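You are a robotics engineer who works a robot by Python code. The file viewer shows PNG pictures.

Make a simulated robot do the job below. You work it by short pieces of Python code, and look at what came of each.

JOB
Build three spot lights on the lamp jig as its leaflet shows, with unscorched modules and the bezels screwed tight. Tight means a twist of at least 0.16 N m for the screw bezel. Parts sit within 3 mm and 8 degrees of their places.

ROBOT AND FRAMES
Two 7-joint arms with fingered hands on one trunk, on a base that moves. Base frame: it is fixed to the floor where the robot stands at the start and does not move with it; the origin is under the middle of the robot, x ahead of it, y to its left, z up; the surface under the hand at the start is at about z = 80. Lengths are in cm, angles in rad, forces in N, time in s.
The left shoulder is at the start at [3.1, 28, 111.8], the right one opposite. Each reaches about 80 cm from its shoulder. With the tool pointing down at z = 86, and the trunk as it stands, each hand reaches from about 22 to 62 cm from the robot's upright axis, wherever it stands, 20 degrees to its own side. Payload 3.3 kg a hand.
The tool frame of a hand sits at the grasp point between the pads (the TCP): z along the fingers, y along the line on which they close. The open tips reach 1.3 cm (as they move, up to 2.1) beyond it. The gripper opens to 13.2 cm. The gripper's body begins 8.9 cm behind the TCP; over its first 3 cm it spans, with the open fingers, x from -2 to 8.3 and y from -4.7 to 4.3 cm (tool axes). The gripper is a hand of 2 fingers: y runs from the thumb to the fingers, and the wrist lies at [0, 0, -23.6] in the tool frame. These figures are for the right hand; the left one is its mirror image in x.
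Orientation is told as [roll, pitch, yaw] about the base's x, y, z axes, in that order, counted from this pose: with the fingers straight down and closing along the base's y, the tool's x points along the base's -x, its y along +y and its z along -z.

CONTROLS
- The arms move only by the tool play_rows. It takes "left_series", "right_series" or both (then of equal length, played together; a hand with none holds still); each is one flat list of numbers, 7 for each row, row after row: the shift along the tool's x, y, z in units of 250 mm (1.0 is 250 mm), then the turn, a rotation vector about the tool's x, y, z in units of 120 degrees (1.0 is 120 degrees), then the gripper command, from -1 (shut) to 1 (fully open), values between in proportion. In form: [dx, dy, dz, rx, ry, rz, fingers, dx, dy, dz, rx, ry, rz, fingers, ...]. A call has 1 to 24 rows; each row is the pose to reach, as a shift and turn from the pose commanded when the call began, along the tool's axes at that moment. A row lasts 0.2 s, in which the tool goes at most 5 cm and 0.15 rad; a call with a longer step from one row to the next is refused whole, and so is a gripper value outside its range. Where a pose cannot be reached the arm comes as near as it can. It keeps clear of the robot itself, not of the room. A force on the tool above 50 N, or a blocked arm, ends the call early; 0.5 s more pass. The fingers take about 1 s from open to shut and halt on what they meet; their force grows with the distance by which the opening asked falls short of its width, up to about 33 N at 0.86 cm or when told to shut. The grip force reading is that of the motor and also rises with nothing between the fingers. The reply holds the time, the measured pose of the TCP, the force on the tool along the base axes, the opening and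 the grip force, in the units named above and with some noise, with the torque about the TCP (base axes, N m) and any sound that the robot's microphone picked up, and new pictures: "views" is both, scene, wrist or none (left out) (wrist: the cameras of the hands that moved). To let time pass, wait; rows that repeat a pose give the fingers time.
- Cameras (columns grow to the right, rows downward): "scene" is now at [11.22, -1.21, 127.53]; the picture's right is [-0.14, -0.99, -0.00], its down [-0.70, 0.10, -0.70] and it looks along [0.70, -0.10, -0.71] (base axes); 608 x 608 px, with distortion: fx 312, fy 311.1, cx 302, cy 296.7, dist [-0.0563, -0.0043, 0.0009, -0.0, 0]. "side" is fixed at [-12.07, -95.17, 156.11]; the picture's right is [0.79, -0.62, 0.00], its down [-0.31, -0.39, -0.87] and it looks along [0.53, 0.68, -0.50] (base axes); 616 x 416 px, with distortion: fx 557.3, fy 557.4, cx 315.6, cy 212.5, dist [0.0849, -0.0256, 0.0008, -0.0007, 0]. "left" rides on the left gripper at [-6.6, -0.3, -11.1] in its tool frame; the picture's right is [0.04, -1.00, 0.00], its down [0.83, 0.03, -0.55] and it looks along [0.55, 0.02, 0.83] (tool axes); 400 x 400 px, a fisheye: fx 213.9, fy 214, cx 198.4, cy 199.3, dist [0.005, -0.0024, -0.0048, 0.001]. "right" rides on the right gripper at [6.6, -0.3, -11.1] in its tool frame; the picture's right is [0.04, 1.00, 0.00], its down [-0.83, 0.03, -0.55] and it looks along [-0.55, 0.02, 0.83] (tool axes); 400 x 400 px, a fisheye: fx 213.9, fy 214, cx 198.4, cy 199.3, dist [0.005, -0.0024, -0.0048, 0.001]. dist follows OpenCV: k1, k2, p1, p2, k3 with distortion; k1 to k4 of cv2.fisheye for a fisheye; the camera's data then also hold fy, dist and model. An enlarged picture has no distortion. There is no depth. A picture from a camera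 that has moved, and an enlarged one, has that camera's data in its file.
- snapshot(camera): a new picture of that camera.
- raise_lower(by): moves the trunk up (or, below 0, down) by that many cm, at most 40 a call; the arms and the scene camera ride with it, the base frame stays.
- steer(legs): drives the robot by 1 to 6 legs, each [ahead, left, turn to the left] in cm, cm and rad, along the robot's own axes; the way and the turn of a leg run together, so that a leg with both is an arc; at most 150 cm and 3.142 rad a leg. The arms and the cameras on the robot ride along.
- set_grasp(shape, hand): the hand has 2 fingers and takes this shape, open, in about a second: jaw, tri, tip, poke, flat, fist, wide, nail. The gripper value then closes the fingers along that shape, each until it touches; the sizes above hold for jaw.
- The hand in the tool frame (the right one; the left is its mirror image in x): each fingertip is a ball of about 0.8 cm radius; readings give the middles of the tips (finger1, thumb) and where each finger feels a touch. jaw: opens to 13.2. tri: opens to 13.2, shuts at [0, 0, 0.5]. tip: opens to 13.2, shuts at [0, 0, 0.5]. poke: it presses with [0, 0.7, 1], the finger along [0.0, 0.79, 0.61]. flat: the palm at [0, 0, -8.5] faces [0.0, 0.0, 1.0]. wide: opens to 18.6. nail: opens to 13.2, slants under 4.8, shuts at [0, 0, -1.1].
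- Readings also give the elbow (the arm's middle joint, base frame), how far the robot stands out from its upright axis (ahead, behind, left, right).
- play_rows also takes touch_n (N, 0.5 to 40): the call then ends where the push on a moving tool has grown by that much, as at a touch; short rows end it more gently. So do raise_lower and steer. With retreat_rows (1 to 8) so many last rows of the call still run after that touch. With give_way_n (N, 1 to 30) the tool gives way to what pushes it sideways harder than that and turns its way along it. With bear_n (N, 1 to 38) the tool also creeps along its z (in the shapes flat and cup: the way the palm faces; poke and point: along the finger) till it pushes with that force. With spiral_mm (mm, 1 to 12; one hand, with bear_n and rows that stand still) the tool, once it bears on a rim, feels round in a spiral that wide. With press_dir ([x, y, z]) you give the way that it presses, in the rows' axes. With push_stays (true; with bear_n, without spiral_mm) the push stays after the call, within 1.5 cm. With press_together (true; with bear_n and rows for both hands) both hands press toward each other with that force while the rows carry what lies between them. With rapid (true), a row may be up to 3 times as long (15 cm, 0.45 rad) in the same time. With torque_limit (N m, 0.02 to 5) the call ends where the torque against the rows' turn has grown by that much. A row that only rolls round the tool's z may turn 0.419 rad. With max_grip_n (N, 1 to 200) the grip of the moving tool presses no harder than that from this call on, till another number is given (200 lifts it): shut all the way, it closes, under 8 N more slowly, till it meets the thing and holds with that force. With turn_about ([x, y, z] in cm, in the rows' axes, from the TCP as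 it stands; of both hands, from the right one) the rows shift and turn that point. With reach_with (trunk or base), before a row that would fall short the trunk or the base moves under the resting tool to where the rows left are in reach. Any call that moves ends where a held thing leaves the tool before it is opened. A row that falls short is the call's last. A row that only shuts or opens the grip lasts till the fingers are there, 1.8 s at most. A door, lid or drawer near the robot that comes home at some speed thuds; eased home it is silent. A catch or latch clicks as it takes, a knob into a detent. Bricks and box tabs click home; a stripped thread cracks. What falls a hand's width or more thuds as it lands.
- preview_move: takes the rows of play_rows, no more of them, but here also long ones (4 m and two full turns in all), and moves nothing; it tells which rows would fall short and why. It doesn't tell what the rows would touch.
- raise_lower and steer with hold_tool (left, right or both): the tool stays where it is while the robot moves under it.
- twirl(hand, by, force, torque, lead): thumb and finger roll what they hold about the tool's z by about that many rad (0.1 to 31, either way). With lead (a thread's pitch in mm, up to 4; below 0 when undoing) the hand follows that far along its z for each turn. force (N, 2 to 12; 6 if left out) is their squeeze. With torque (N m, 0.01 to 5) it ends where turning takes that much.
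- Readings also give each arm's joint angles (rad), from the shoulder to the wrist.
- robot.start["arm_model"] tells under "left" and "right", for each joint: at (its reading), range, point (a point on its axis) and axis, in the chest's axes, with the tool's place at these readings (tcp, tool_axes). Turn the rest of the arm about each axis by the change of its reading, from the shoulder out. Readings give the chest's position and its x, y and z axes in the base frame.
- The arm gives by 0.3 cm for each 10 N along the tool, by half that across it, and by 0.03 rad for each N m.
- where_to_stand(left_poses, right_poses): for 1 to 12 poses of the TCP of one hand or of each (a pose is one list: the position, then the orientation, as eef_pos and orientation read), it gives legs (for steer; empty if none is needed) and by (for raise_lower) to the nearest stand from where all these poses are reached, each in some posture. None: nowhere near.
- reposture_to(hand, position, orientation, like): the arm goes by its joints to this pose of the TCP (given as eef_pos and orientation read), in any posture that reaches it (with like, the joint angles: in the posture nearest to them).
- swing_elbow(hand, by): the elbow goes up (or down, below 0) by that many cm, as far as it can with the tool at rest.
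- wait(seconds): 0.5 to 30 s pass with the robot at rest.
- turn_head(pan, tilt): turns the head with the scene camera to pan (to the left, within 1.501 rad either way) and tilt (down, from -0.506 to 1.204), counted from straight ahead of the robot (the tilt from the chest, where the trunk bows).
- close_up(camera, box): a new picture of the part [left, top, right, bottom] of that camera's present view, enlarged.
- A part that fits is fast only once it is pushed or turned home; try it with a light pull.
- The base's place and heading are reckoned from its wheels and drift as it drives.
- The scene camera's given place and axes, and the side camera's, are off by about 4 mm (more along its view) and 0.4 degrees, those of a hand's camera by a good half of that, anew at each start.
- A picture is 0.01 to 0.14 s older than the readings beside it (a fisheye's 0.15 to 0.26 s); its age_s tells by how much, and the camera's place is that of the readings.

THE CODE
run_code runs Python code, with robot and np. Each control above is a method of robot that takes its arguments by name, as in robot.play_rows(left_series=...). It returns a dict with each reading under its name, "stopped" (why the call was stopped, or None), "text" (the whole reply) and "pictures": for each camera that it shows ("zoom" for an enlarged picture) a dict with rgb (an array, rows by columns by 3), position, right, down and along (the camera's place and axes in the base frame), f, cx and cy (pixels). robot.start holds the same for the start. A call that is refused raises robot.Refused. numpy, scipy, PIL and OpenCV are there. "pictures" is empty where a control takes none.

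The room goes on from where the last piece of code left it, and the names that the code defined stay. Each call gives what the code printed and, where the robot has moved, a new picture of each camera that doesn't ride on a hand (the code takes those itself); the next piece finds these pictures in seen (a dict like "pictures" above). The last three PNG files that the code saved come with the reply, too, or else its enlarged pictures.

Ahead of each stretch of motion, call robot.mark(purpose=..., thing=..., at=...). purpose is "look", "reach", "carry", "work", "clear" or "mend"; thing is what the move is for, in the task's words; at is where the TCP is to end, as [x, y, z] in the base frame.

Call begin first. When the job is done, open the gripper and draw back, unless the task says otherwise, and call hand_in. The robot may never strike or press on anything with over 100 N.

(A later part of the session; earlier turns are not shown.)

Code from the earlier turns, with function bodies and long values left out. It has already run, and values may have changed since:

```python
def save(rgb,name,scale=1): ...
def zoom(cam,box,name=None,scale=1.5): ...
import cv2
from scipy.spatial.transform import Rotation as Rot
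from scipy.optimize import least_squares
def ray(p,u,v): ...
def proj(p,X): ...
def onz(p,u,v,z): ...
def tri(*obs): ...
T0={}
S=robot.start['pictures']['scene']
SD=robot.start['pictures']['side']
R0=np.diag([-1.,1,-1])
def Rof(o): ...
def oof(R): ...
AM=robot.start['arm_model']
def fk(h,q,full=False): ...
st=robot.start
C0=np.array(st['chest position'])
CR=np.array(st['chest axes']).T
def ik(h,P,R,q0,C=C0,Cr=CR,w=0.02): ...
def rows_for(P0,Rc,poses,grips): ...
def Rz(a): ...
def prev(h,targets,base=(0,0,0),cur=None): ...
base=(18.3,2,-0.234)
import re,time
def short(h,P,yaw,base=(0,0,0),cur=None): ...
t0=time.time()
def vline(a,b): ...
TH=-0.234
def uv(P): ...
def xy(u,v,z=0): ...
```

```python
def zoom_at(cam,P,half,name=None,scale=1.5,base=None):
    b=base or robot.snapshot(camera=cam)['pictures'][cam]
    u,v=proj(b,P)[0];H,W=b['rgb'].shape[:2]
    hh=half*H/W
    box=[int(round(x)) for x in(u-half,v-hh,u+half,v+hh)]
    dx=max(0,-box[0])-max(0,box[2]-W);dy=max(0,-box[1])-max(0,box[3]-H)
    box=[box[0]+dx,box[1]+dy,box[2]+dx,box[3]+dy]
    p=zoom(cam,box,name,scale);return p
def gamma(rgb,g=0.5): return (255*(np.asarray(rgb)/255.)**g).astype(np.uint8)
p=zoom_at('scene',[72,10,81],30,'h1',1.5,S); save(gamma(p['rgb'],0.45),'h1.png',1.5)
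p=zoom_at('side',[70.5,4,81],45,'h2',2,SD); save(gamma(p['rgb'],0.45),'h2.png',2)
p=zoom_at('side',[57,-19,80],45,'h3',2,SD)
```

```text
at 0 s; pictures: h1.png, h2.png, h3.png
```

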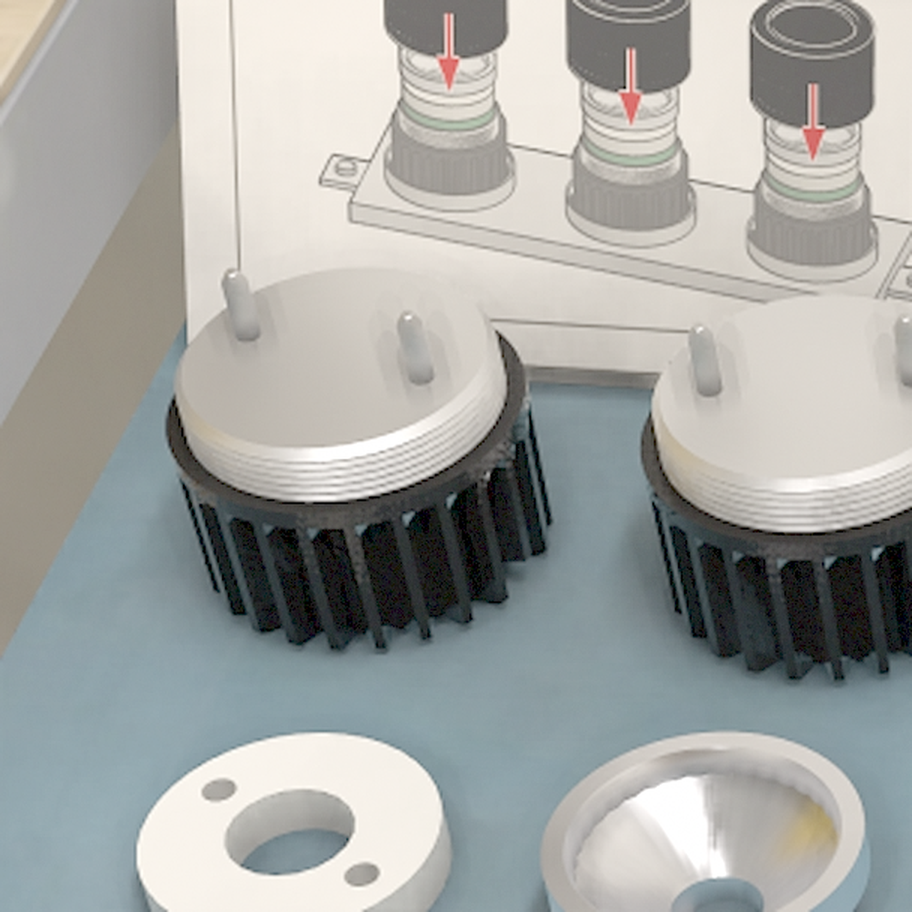

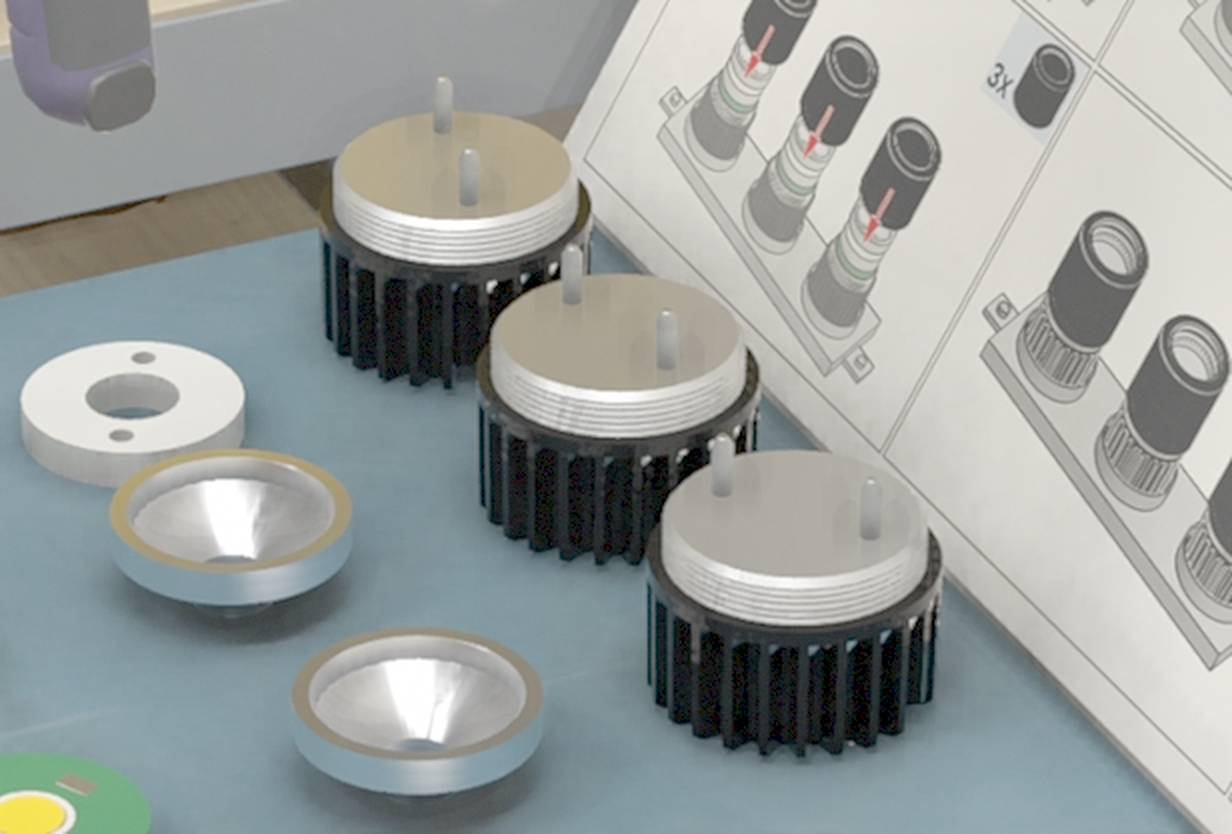

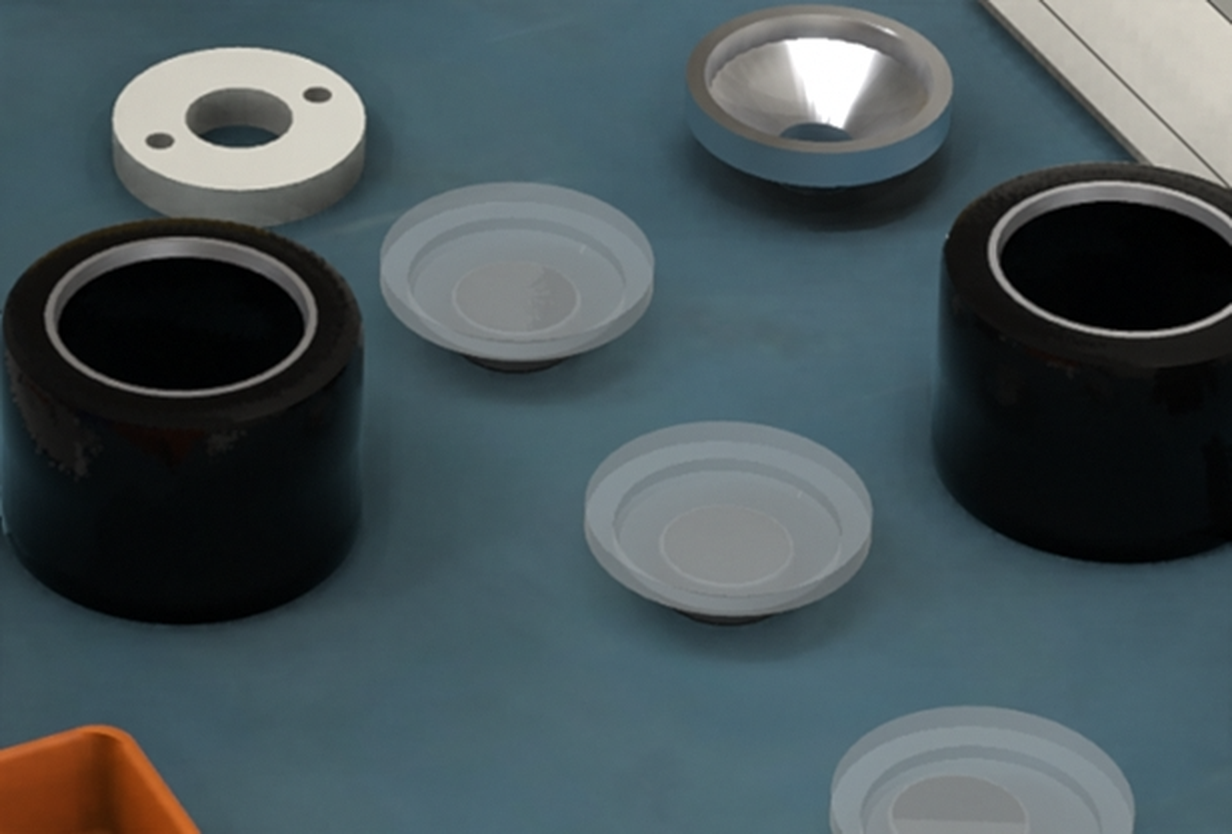

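```python
def dia(p,C,uL,vL,uR,vR):
    out=0
    for u,v in((uL,vL),(uR,vR)):
        o,d=ray(p,u,v);n=np.array([-d[1],d[0]]);n/=np.linalg.norm(n);out+=abs((np.array(C[:2])-o[:2])@n)
    return out
def zat(p,C,r,u,v,near=True):
    # height at which the ray meets the vertical cylinder (C,r)
    o,d=ray(p,u,v);a=d[:2]@d[:2];w=o[:2]-np.array(C[:2]);b=w@d[:2];c=w@w-r*r
    t=(-b+(-1 if near else 1)*np.sqrt(max(b*b-a*c,0)))/a;return (o+t*d)[2]
S3=(T0['S3a']+T0['S3b'])/2
print('sink top',dia('h2',S3,662,520,928,520),'body',dia('h2',S3,645,565,943,565),'pin',dia('h2',T0['S3b'],861,515,882,515))
print('sink z',[round(zat('h2',S3,r,795,v),2) for r,v in((2.4,577),(2.4,622),(2.7,630),(2.7,643),(2.7,757))])
H2=(T0['H2a']+T0['H2b'])/2
print('holder',dia('h3',H2,112,120,366,120),dia('h3',H2,185,118,293,118),'hole',dia('h3',T0['H2a'],303,94,332,94),[round(zat('h3',H2,2.1,240,v),2) for v in(190,226)])
print('refl',dia('h3',T0['R3'],686,82,953,82),dia('h3',T0['R3'],705,80,935,80),[round(zat('h3',T0['R3'],2.2,820,v),2) for v in(153,187)])
print('lens',dia('h3',T0['L2'],585,510,873,510),dia('h3',T0['L2'],612,530,843,530),[round(zat('h3',T0['L2'],2.2,728,v,False),2) for v in(421,440)],[round(zat('h3',T0['L2'],1.8,728,v,False),2) for v in(457,475)],[round(zat('h3',T0['L2'],2.2,728,v),2) for v in(596,615)])
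print('bezel',dia('h3',T0['B1'],3,330,363,330),dia('h3',T0['B1'],45,315,319,315),zat('h3',T0['B1'],2.8,183,624))
print('module',dia('s1',T0['M3'],516,500,664,500),[round(zat('s1',T0['M3'],2.2,590,v),2) for v in(539,555)],dia('c1',T0['M3a'],832,825,858,825))
print('nest',dia('c2',T0['N3'],236,990,524,990),dia('c2',T0['N3'],246,990,514,990))
print('holder hole',dia('c2',T0['H3a'],973,760,994,760))
print('rib',onz('c2',260,982,80.5),onz('c2',260,1011,80.1),onz('c2',499,1000,80.5),onz('c2',499,1032,80.1))
```

```text
sink top 4.964894061051233 body 5.581005460229118 pin 0.3889986114674463
sink z [np.float64(82.97), np.float64(82.0), np.float64(82.01), np.float64(81.73), np.float64(79.23)]
holder 4.472894249821887 1.9018745673667146 hole 0.5129534540428052 [np.float64(79.82), np.float64(79.05)]
refl 4.643511645789287 3.9995690102349934 [np.float64(80.99), np.float64(80.28)]
lens 4.629753458016573 3.7199088264633335 [np.float64(80.89), np.float64(80.51)] [np.float64(80.46), np.float64(80.1)] [np.float64(80.71), np.float64(80.33)]
bezel 5.836788358991182 4.437899670797048 79.12936027589123
module 4.446041899213068 [np.float64(80.37), np.float64(79.8)] 0.5099075863076712
nest 6.266157180598743 5.834627105933575
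holder hole 0.45092385211227515
rib [42.1  -8.22 80.5 ] [41.61 -8.15 80.1 ] [ 40.91 -13.41  80.5 ] [ 40.35 -13.31  80.1 ]
at 0 s; pictures: none, as the robot has not moved
```

```python
base=(13.1,-1.1,-0.335)
d2r=np.pi/180
def chk(h,P,yaw,base,q0=None):
    B=Rz(base[2]);Pr=B.T@(np.array(P,float)-[base[0],base[1],0]);Rr=B.T@Rof([0,0,yaw])
    q,e=ik(h,Pr+[-.35,-.12,0],Rr,q0 if q0 is not None else st[h+'_joint angles'],w=0.3)
    pts=fk(h,q,True)[2];E=B@(CR@pts[3]+C0)+[base[0],base[1],0]
    return Pr,q,e,uv(E)
for n,P,y in [('S1',[72.4,11.6,81],-55),('S1',[72.4,11.6,81],28),('S3',[68.7,-3.3,81],-55),('S3',[68.7,-3.3,81],28),('N1',[45.65,7.1,82],-40),('N1',[45.65,7.1,82],44),('N3',[41.4,-10.75,82],-90),('N3',[41.4,-10.75,82],-6),('N3',[41.4,-10.75,92],-6),('H2',[57.5,-8.1,79],0),('M1',[57,15.4,79],-30)]:
    Pr,q,e,E=chk('left',P,y*d2r,base)
    print(n,y,Pr,q,round(e,2),E,prev('left',[(P,y*d2r)],base)['text'].split('\n')[0][:150])
for n,P,y in [('H3',[46.85,-28.3,79],0),('N3',[41.4,-10.75,85],-20),('N3',[41.4,-10.75,85],70),('N3',[41.4,-10.75,85],-110),('N3',[41.4,-10.75,85],160)]:
    Pr,q,e,E=chk('right',P,y*d2r,base)
    print(n,y,Pr,q,round(e,2),E,prev('right',[(P,y*d2r)],base)['text'].split('\n')[0][:150])
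```

```text
S1 -55 [51.83 31.49 81.  ] [ 1.94  0.28 -2.54  1.09 -0.88  0.65 -2.87] 0.01 [ 47.2   33.13 118.62] every row is in reach
S1 28 [51.83 31.49 81.  ] [ 1.92  0.29 -2.47  1.06 -0.95  0.62 -1.47] 0.01 [ 47.3   33.34 118.06] every row is in reach
S3 -55 [53.23 16.2  81.  ] [ 1.85 -0.13 -2.54  0.81 -0.88  0.81 -2.64] 0.02 [ 46.75  21.49 116.08] every row is in reach
S3 28 [53.23 16.2  81.  ] [ 1.8  -0.14 -2.44  0.68 -1.06  0.78 -1.36] 0.01 [ 46.75  20.88 114.64] every row is in reach
N1 -40 [28.04 18.45 82.  ] [ 2.27  0.19 -2.38  2.33 -0.69  0.08 -1.6 ] 0.02 [ 43.51  30.75 127.7 ] every row is in reach
N1 44 [28.04 18.45 82.  ] [ 2.25  0.21 -2.35  2.33 -0.72  0.08 -0.13] 0.03 [ 43.78  31.24 127.24] every row is in reach
N3 -90 [29.9   0.19 82.  ] [ 2.23 -0.34 -2.21  1.79 -0.63  0.4  -2.25] 0.01 [ 40.44  15.4  125.75] every row is in reach
N3 -6 [29.9   0.19 82.  ] [ 2.11 -0.28 -2.07  1.76 -0.87  0.35 -0.87] 0.02 [ 42.62  16.83 123.38] every row is in reach
N3 -6 [29.9   0.19 92.  ] [ 2.33 -0.19 -1.91  1.76 -0.95  0.59 -0.89] 0.02 [ 39.98  19.42 129.47] every row is in reach
H2 0 [44.23  7.99 79.  ] [ 1.93 -0.13 -2.3   1.3  -0.88  0.49 -1.32] 0.01 [ 46.04  20.87 118.65] every row is in reach
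M1 -30 [36.03 30.02 79.  ] [ 2.16  0.56 -2.54  2.03 -0.8   0.15 -2.03] 0.02 [ 43.46  41.17 122.85] every row is in reach
H3 0 [ 40.82 -14.59  79.  ] [ 1.99  0.13 -2.28  1.66 -0.89  0.3   1.18] 0.01 [ 40.92 -30.56 120.46] every row is in reach
N3 -20 [29.9   0.19 85.  ] [ 2.1  -0.22 -1.93  1.76 -1.03  0.37  2.01] 0.01 [ 39.27 -19.84 123.74] every row is in reach
N3 70 [29.9   0.19 85.  ] [ 2.23 -0.27 -2.07  1.79 -0.8   0.44  0.52] 0.01 [ 37.56 -18.52 126.3 ] right hand would fall short: row 1 (row 1: the arm would meet the robot's body; short by 1.7 cm and 0.07 rad; another posture of the arm reaches the l
N3 -110 [29.9   0.19 85.  ] [ 1.87 -0.31 -1.79  1.22 -1.44  0.48  2.97] 5.15 [ 40.58 -17.33 117.7 ] right hand would fall short: row 1 (row 1: joint 5, 7 at its end (1 is at the shoulder); short by 8.4 cm and 0.384 rad; another posture of the arm rea
N3 160 [29.9   0.19 85.  ] [ 2.36 -0.34 -2.22  1.81 -0.54  0.49 -0.95] 0.01 [ 35.25 -16.48 128.58] right hand would fall short: row 1 (row 1: the arm would meet the robot's body; short by 3.1 cm and 0.279 rad; another posture of the arm reaches the
at 0 s; pictures: scene, side
```

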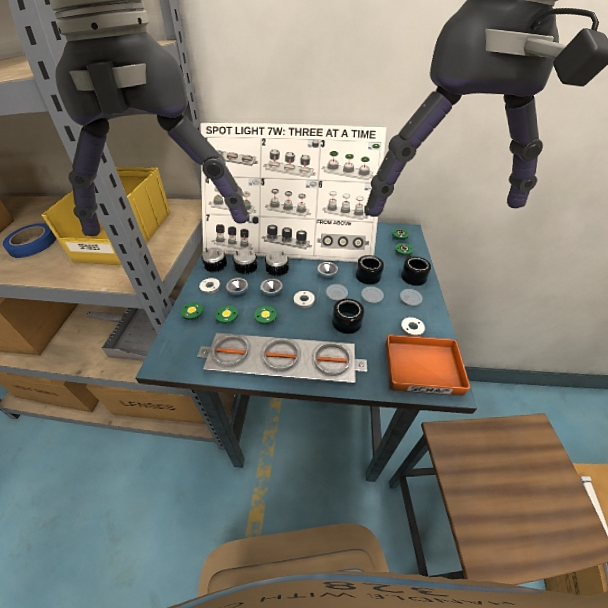

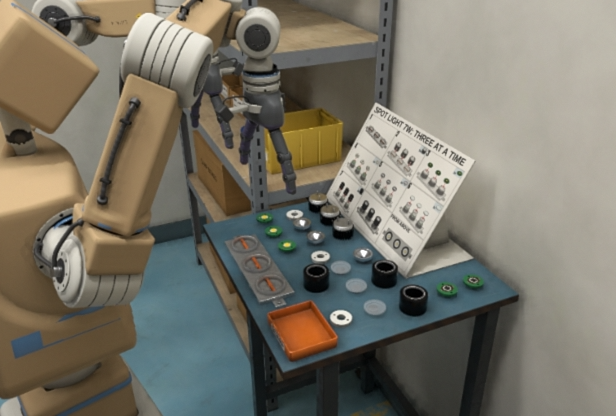

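```python
zoom('scene',[90,200,190,300],'p1',1.5)
zoom('side',[215,130,315,230],'p2',1.5)
p=zoom('side',[40,0,340,300],'p3',1.5)
for z in (0,15,30):
    print(z,[onz(S,u,v,z)[:2] for u,v in((350,524),(366,532),(377,552),(384,572),(225,543),(208,558),(201,578),(198,596))])
```

```text
0 [array([ 26.16, -19.77]), array([ 23.04, -24.56]), array([ 16.99, -26.66]), array([ 11.41, -27.39]), array([26.3 , 22.42]), array([22.72, 27.89]), array([17.57, 29.94]), array([12.99, 30.69])]
15 [array([ 24.4 , -17.59]), array([ 21.65, -21.82]), array([ 16.31, -23.67]), array([ 11.38, -24.31]), array([24.53, 19.64]), array([21.37, 24.47]), array([16.82, 26.27]), array([12.78, 26.94])]
30 [array([ 22.64, -15.4 ]), array([ 20.26, -19.07]), array([ 15.63, -20.68]), array([ 11.36, -21.23]), array([22.75, 16.86]), array([20.02, 21.05]), array([16.07, 22.61]), array([12.57, 23.19])]
at 0 s; pictures: p1.png, p2.png, p3.png
```

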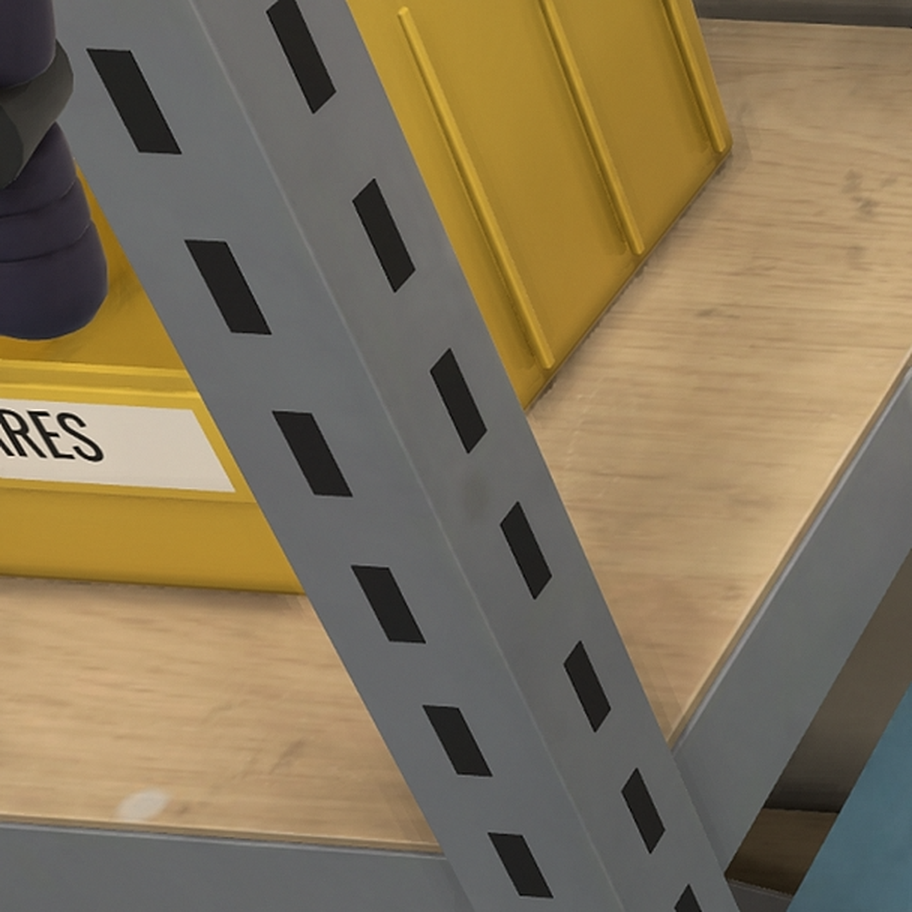

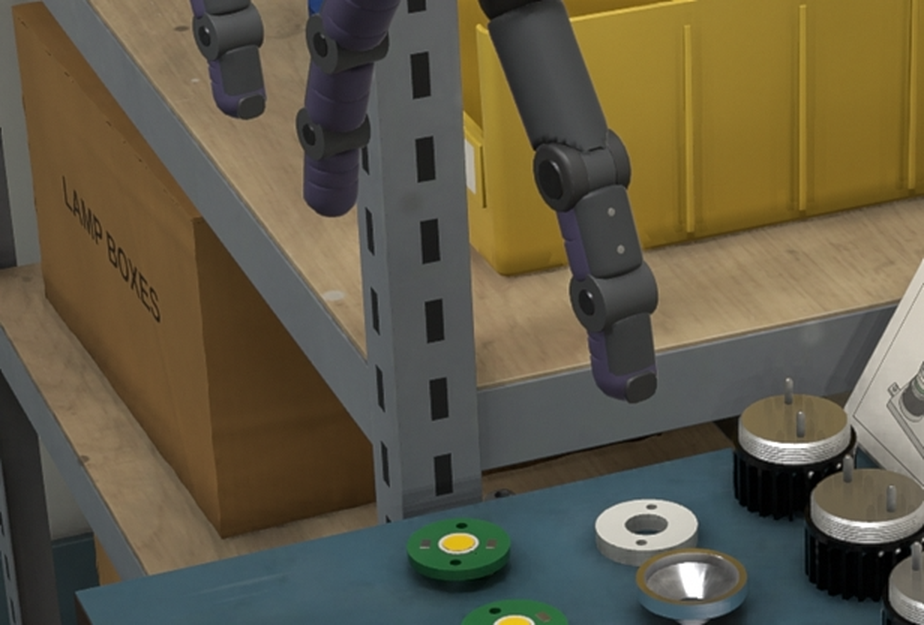

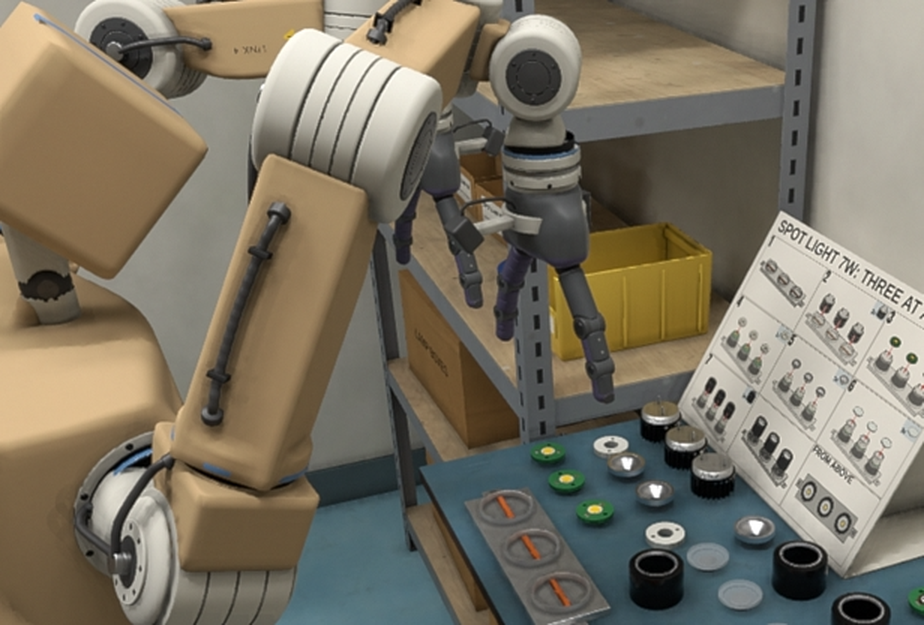

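```python
c1=vline(('p1',400,456),('p2',392,300))[0]; c2=vline(('p1',545,456),('p2',473,300))[0]; c3=vline(('p1',228,456),('p2',366,300))[0]
print(uv(c1),uv(c2),uv(c3))
print('board', uv(tri(('p3',785,88),(S,190,82))[0]))
post=uv(c1)[:2]
def clear(h,P,yaw,base,q0):
    B=Rz(base[2]);Pr=B.T@(np.array(P,float)-[base[0],base[1],0]);Rr=B.T@Rof([0,0,yaw])
    q,e=ik(h,Pr+[-.35,-.12,0],Rr,q0,w=0.3)
    pts=np.array([uv(B@(CR@p+C0-[-.35,-.12,0])+[base[0],base[1],0]) for p in fk(h,q,True)[2]])
    def d(p): return np.hypot(max(post[0]-p[0],0),max(post[1]-p[1],0))
    fa=min(d(pts[3]+(pts[4]-pts[3])*t) for t in np.linspace(0,1,11))
    return q,e,pts[3],d(pts[3]),fa,d(pts[4]),d(pts[5])
q0=np.array(st['left_joint angles'])
for (u,v,hd) in [(13,2,-.1),(12,0,-.03),(13,-1,0),(14,-3,0),(10,0,-.03),(12,-1,.05)]:
    b=xy(u,v);base=(b[0],b[1],TH+hd)
    print('stand',u,v,hd,b)
    for n,P,y in [('S1',[72.4,11.6,81],28),('S1up',[72.4,11.6,88],28),('M1',[57,15.4,79],-20),('H1',[64.8,12.4,79],-20),('S3',[68.7,-3.3,81],28),('N3',[41.4,-10.75,83],-14)]:
        q,e,E,a,b_,c,d=clear('left',P,y*d2r,base,q0)
        print('  ',n,q,'err %.2f'%e,E,'elbow %.1f fore %.1f j5 %.1f j6 %.1f'%(a,b_,c,d))
```

```text
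[51.75 35.12 95.51] [55.3  34.67 92.95] [51.73 38.85 95.26]
board [ 87.73  33.95 117.75]
stand 13 2 -0.1 [13.11 -1.07  0.  ]
   S1 [ 1.92  0.29 -2.47  1.06 -0.95  0.63 -1.47] err 0.01 [ 47.64  33.42 118.03] elbow 4.4 fore 3.3 j5 9.5 j6 7.1
   S1up [ 2.07  0.27 -2.49  1.07 -1.05  0.74 -1.52] err 0.01 [ 46.46  33.06 122.16] elbow 5.7 fore 4.1 j5 10.0 j6 7.1
   M1 [ 2.16  0.55 -2.54  2.03 -0.8   0.15 -1.85] err 0.02 [ 43.82  41.24 122.87] elbow 7.9 fore 4.1 j5 7.1 j6 6.9
   H1 [ 2.06  0.4  -2.54  1.6  -0.78  0.38 -2.  ] err 0.01 [ 45.98  37.06 121.3 ] elbow 5.8 fore 2.6 j5 8.8 j6 8.0
   S3 [ 1.79 -0.14 -2.44  0.68 -1.06  0.78 -1.36] err 0.01 [ 47.06  20.92 114.59] elbow 14.9 fore 14.9 j5 24.8 j6 22.4
   N3 [ 2.14 -0.27 -2.06  1.77 -0.85  0.38 -1.  ] err 0.02 [ 42.56  17.08 124.29] elbow 20.2 fore 20.2 j5 36.3 j6 37.1
stand 12 0 -0.03 [11.67 -2.78  0.  ]
   S1 [ 1.8   0.11 -2.54  0.7  -1.    0.81 -1.65] err 0.00 [ 45.43  28.94 114.82] elbow 8.8 fore 7.5 j5 10.7 j6 7.1
   S1up [ 1.91  0.07 -2.54  0.6  -1.21  0.92 -1.83] err 0.09 [ 44.99  27.7  117.74] elbow 10.0 fore 8.8 j5 11.7 j6 7.0
   M1 [ 2.13  0.49 -2.54  1.89 -0.78  0.23 -1.96] err 0.02 [ 40.98  39.6  122.63] elbow 10.8 fore 5.7 j5 7.5 j6 6.9
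   H1 [ 2.01  0.32 -2.54  1.43 -0.78  0.47 -2.1 ] err 0.01 [ 43.51  34.86 120.3 ] elbow 8.2 fore 4.8 j5 9.3 j6 8.0
   S3 [ 1.74 -0.23 -2.54  0.5  -1.02  0.88 -1.43] err 0.82 [ 44.12  18.96 112.72] elbow 17.9 fore 17.9 j5 24.9 j6 21.9
   N3 [ 2.14 -0.28 -2.08  1.73 -0.85  0.39 -1.1 ] err 0.02 [ 40.46  17.07 124.19] elbow 21.3 fore 21.3 j5 36.5 j6 37.1
stand 13 -1 0 [12.41 -3.99  0.  ]
   S1 [ 1.82  0.11 -2.54  0.73 -0.98  0.8  -1.64] err 0.00 [ 45.51  28.87 115.19] elbow 8.8 fore 7.6 j5 10.7 j6 7.1
   S1up [ 1.92  0.07 -2.54  0.65 -1.18  0.92 -1.81] err 0.03 [ 45.04  27.7  118.24] elbow 10.0 fore 8.7 j5 11.6 j6 7.0
   M1 [ 2.13  0.48 -2.54  1.9  -0.78  0.22 -1.98] err 0.02 [ 40.8   39.34 122.69] elbow 11.0 fore 5.7 j5 7.5 j6 6.9
   H1 [ 2.01  0.31 -2.54  1.44 -0.77  0.46 -2.12] err 0.01 [ 43.47  34.58 120.41] elbow 8.3 fore 4.9 j5 9.4 j6 8.0
   S3 [ 1.74 -0.25 -2.54  0.51 -1.03  0.89 -1.45] err 0.60 [ 44.41  18.5  112.81] elbow 18.2 fore 18.2 j5 25.1 j6 22.1
   N3 [ 2.15 -0.28 -2.07  1.77 -0.84  0.38 -1.09] err 0.02 [ 40.77  16.87 124.49] elbow 21.3 fore 21.3 j5 36.5 j6 37.1
stand 14 -3 0 [12.92 -6.16  0.  ]
   S1 [ 1.86  0.2  -2.51  0.86 -0.96  0.73 -1.63] err 0.01 [ 46.08  29.37 116.45] elbow 8.1 fore 7.0 j5 10.4 j6 7.1
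   S1up [ 2.    0.18 -2.54  0.86 -1.08  0.85 -1.71] err 0.01 [ 45.26  28.74 120.36] elbow 9.1 fore 7.8 j5 11.1 j6 7.1
   M1 [ 2.14  0.57 -2.54  1.93 -0.81  0.19 -2.03] err 0.02 [ 40.75  39.48 122.4 ] elbow 11.0 fore 5.6 j5 7.5 j6 6.9
   H1 [ 2.03  0.38 -2.54  1.5  -0.79  0.43 -2.15] err 0.01 [ 43.79  34.53 120.64] elbow 8.0 fore 4.8 j5 9.3 j6 8.0
   S3 [ 1.79 -0.17 -2.5   0.64 -1.02  0.84 -1.44] err 0.01 [ 45.87  18.49 114.24] elbow 17.6 fore 17.6 j5 25.3 j6 22.4
   N3 [ 2.17 -0.23 -2.08  1.89 -0.81  0.33 -1.05] err 0.02 [ 41.92  16.29 125.26] elbow 21.2 fore 21.2 j5 36.5 j6 37.1
stand 10 0 -0.03 [ 9.73 -2.32  0.  ]
   S1 [ 1.72  0.05 -2.54  0.47 -1.07  0.87 -1.77] err 0.85 [ 43.57  27.14 112.43] elbow 11.4 fore 9.2 j5 11.2 j6 6.9
   S1up [ 1.88  0.06 -2.54  0.53 -1.19  0.92 -1.83] err 1.13 [ 43.13  27.37 117.  ] elbow 11.6 fore 9.3 j5 11.6 j6 6.9
   M1 [ 2.11  0.46 -2.54  1.79 -0.78  0.28 -2.  ] err 0.02 [ 39.51  38.77 122.24] elbow 12.2 fore 6.4 j5 7.7 j6 6.9
   H1 [ 1.97  0.28 -2.54  1.29 -0.79  0.53 -2.16] err 0.01 [ 42.08  33.68 119.25] elbow 9.8 fore 6.0 j5 9.7 j6 8.0
   S3 [ 1.73 -0.22 -2.54  0.47 -0.98  0.87 -1.43] err 1.88 [ 42.23  19.27 112.41] elbow 18.5 fore 18.4 j5 24.1 j6 21.3
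   N3 [ 2.12 -0.27 -2.11  1.65 -0.85  0.43 -1.17] err 0.02 [ 38.74  17.16 123.73] elbow 22.2 fore 22.2 j5 36.7 j6 37.1
stand 12 -1 0.05 [11.44 -3.76  0.  ]
   S1 [ 1.72 -0.01 -2.54  0.47 -1.05  0.87 -1.77] err 0.97 [ 43.32  26.85 112.46] elbow 11.8 fore 9.5 j5 11.2 j6 6.9
   S1up [ 1.88 -0.   -2.54  0.54 -1.16  0.93 -1.83] err 1.22 [ 42.87  27.05 117.04] elbow 12.0 fore 9.5 j5 11.6 j6 6.9
   M1 [ 2.1   0.38 -2.54  1.78 -0.74  0.29 -2.01] err 0.02 [ 39.12  38.04 122.54] elbow 12.6 fore 6.7 j5 7.8 j6 6.9
   H1 [ 1.96  0.2  -2.54  1.28 -0.77  0.55 -2.16] err 0.01 [ 41.79  33.06 119.29] elbow 10.2 fore 6.4 j5 9.7 j6 8.0
   S3 [ 1.73 -0.29 -2.54  0.48 -0.97  0.87 -1.43] err 1.88 [ 42.1   18.97 112.48] elbow 18.8 fore 18.7 j5 24.2 j6 21.4
   N3 [ 2.14 -0.32 -2.08  1.67 -0.85  0.42 -1.18] err 0.02 [ 38.66  17.03 123.9 ] elbow 22.3 fore 22.3 j5 36.7 j6 37.1
at 0 s; pictures: none, as the robot has not moved
```

```python
q0=np.array(st['right_joint angles'])
def clear2(h,P,yaw,base,q0):
    B=Rz(base[2]);Pr=B.T@(np.array(P,float)-[base[0],base[1],0]);Rr=B.T@Rof([0,0,yaw])
    q,e=ik(h,Pr+[-.35,-.12,0],Rr,q0,w=0.3)
    pts=np.array([uv(B@(CR@p+C0-[-.35,-.12,0])+[base[0],base[1],0]) for p in fk(h,q,True)[2]])
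    return q,e,pts
for (u,v,hd) in [(14,42,0),(14,39,0)]:
    b=xy(u,v);base=(b[0],b[1],TH+hd)
    print('stand',u,v,hd,b)
    for n,P,y in [('S1',[72.4,11.6,81],28),('S1up',[72.4,11.6,87],28),('M1',[57,15.4,79],-20),('H1',[64.8,12.4,79],-20),('S3',[68.7,-3.3,81],28),('R3',[65.2,-14.7,80],-14),('L3',[54.1,-30.65,80],-14),('N1',[45.65,7.1,83],-14),('N2',[43.5,-1.8,87],-14),('N3',[41.4,-10.75,83],-14)]:
        q,e,pts=clear2('right',P,y*d2r,base,q0)
        print('  ',n,q,'err %.2f'%e,'E',pts[3],'J5',pts[4],'J6',pts[5],prev('right',[(P,y*d2r)],base)['text'].split('\n')[0][:100])
im=SD['rgb'].copy();im2=S['rgb'].copy()
fp=np.array([xy(14+a,42+b,0) for a,b in[(25,25),(25,-25),(-28,-28),(-28,28),(25,25)]])
fp=np.concatenate([np.linspace(fp[i],fp[i+1],30) for i in range(4)])
for I,p in((im,SD),(im2,S)):
    for u,v in proj(p,fp): cv2.circle(I,(int(u),int(v)),1,(255,0,0),-1)
save(im,'a.png');save(im2,'b.png')
```

```text
stand 14 42 0 [23.36 37.61  0.  ]
   S1 [ 1.78 -0.22 -2.54  0.61 -0.98  0.87  0.3 ] err 0.12 E [ 45.62  21.96 113.94] J5 [ 62.91  30.8  109.17] J6 [ 67.58  28.   104.63] every row is in reach
   S1up [ 1.91 -0.22 -2.54  0.65 -1.06  0.97  0.27] err 0.18 E [ 45.07  22.01 117.66] J5 [ 62.6   31.16 114.62] J6 [ 67.49  27.97 110.62] right hand would fall short: row 1 (row 1: joint 3 at its end (1 is at the shoulder); short by 0.8 c
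   M1 [ 1.97  0.15 -2.2   1.79 -0.94  0.22  1.71] err 0.01 E [ 45.43  12.01 120.27] J5 [ 50.34  28.16 109.54] J6 [ 51.9   28.19 102.63] every row is in reach
   H1 [ 1.9   0.08 -2.26  1.34 -0.97  0.42  1.41] err 0.01 E [ 46.05  14.14 118.2 ] J5 [ 57.4   27.87 109.1 ] J6 [ 60.17  27.08 102.63] every row is in reach
   S3 [ 1.88  0.18 -2.54  0.92 -0.91  0.73  0.14] err 0.02 E [ 46.05  10.5  117.04] J5 [ 63.98  15.78 109.9 ] J6 [ 67.58  12.71 104.63] every row is in reach
   R3 [ 1.8   0.36 -2.54  0.72 -1.01  0.76  0.51] err 0.03 E [ 45.26   5.31 114.4 ] J5 [ 64.45   5.12 108.75] J6 [ 66.79   0.82 103.63] every row is in reach
   L3 [ 1.7   0.65 -2.54  0.41 -1.13  0.84 -0.05] err 0.58 E [ 41.73  -2.22 111.34] J5 [ 59.19 -11.5  108.28] J6 [ 58.98 -16.82 103.61] right hand would fall short: row 1 (row 1: joint 3 at its end (1 is at the shoulder); short by 1.4 c
   N1 [ 2.24  0.53 -2.32  2.38 -0.92  0.09  1.69] err 0.02 E [ 40.04   1.29 125.33] J5 [ 42.16  17.42 113.69] J6 [ 42.79  17.48 106.63] every row is in reach
   N2 [ 2.51  0.86 -2.5   2.38 -1.06  0.24  1.33] err 0.01 E [ 32.   -6.8 126.2] J5 [ 41.12   8.74 117.51] J6 [ 42.76   8.32 110.63] every row is in reach
   N3 [ 2.45  1.21 -2.54  2.19 -1.28  0.12  0.87] err 0.02 E [ 27.2  -12.5  118.97] J5 [ 42.16  -0.32 113.67] J6 [ 42.79  -0.87 106.63] every row is in reach
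stand 14 39 0 [22.66 34.69  0.  ]
   S1 [ 1.75 -0.29 -2.54  0.53 -1.    0.89  0.32] err 0.53 E [ 45.01  21.01 113.1 ] J5 [ 62.18  30.45 109.04] J6 [ 67.01  27.73 104.64] right hand would fall short: row 1 (row 1: joint 3 at its end (1 is at the shoulder); short by 1.9 c
   S1up [ 1.9  -0.28 -2.54  0.6  -1.05  0.98  0.31] err 0.57 E [ 44.6   20.84 117.11] J5 [ 61.81  30.67 114.47] J6 [ 66.95  27.7  110.6 ] right hand would fall short: row 1 (row 1: joint 3 at its end (1 is at the shoulder); short by 2.4 c
   M1 [ 1.96  0.07 -2.17  1.72 -0.96  0.25  1.75] err 0.01 E [ 45.63  11.6  119.86] J5 [ 50.17  28.09 109.5 ] J6 [ 51.9   28.19 102.63] every row is in reach
   H1 [ 1.89 -0.01 -2.25  1.26 -0.98  0.45  1.43] err 0.01 E [ 46.04  13.7  117.71] J5 [ 57.21  27.84 109.02] J6 [ 60.17  27.08 102.63] every row is in reach
   S3 [ 1.89  0.12 -2.54  0.93 -0.89  0.74  0.22] err 0.01 E [ 46.2    9.24 117.17] J5 [ 63.73  15.52 109.87] J6 [ 67.58  12.71 104.63] every row is in reach
   R3 [ 1.84  0.34 -2.54  0.84 -0.96  0.72  0.64] err 0.01 E [ 45.29   2.86 115.62] J5 [ 64.08   4.59 108.96] J6 [ 66.82   0.81 103.63] every row is in reach
   L3 [ 1.82  0.69 -2.54  0.69 -1.08  0.72  0.12] err 0.03 E [ 40.92  -6.23 114.07] J5 [ 59.18 -12.59 108.94] J6 [ 59.69 -17.25 103.63] every row is in reach
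   N1 [ 2.21  0.42 -2.26  2.36 -0.91  0.1   1.79] err 0.02 E [ 41.4    1.17 125.43] J5 [ 42.09  17.34 113.68] J6 [ 42.79  17.49 106.63] every row is in reach
   N2 [ 2.46  0.76 -2.43  2.41 -1.01  0.24  1.47] err 0.01 E [ 34.03  -7.6  127.02] J5 [ 41.11   8.52 117.52] J6 [ 42.76   8.33 110.63] every row is in reach
   N3 [ 2.42  1.11 -2.54  2.26 -1.19  0.11  1.02] err 0.02 E [ 29.29 -14.14 120.6 ] J5 [ 42.11  -0.44 113.67] J6 [ 42.79  -0.87 106.63] every row is in reach
at 0 s; pictures: scene, side, a.png, b.png
```

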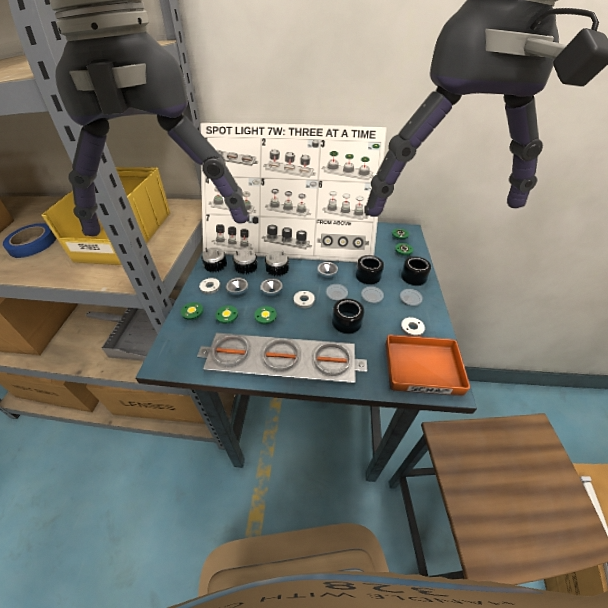

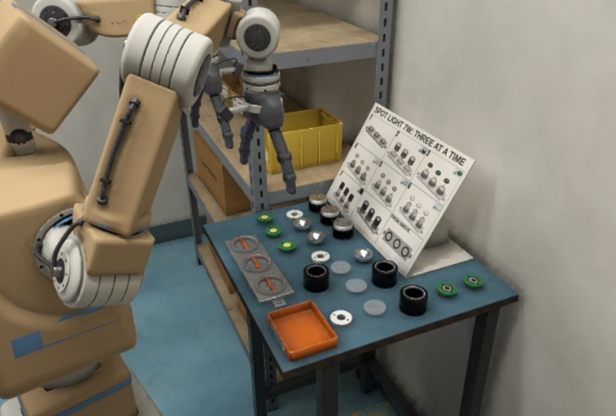

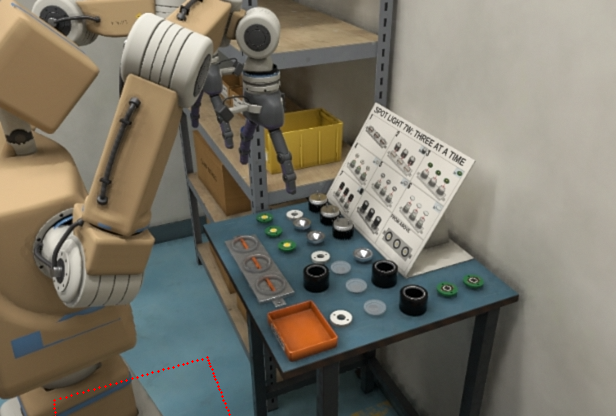

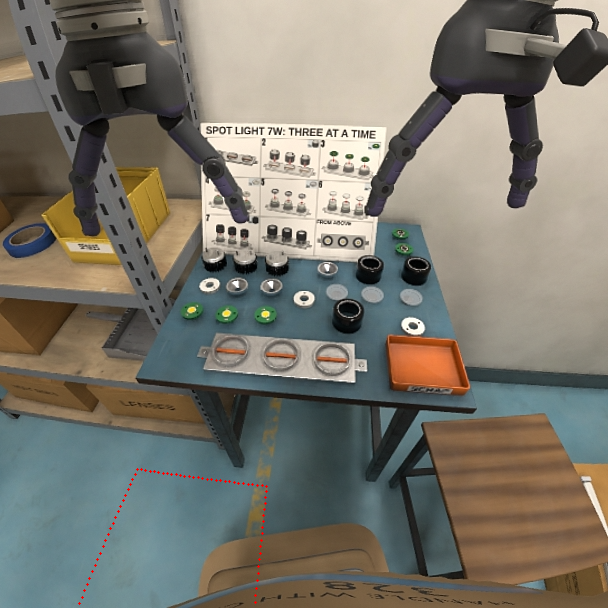

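```python
pl=robot.snapshot(camera='left')['pictures']['left'];pr=robot.snapshot(camera='right')['pictures']['right']
im=pl['rgb'].copy()
for u,v in proj(pl,fp): cv2.circle(im,(int(u),int(v)),1,(255,0,0),-1)
save(im,'a.png',2.5);save(pr['rgb'],'b.png',2.5)
print({k:v for k,v in pr.items() if k!='rgb'})
```

```text
{'position': array([ 29.52, -19.53, 124.52]), 'right': array([-0.04,  1.  ,  0.  ]), 'down': array([0.83, 0.03, 0.55]), 'along': array([ 0.55,  0.02, -0.83]), 'f': 213.9, 'cx': 198.4, 'cy': 199.3, 'fy': 214.0, 'dist': array([ 0.01, -0.  , -0.  ,  0.  ]), 'model': 'fisheye', 'age_s': 0.184}
at 0 s; pictures: a.png, b.png
```

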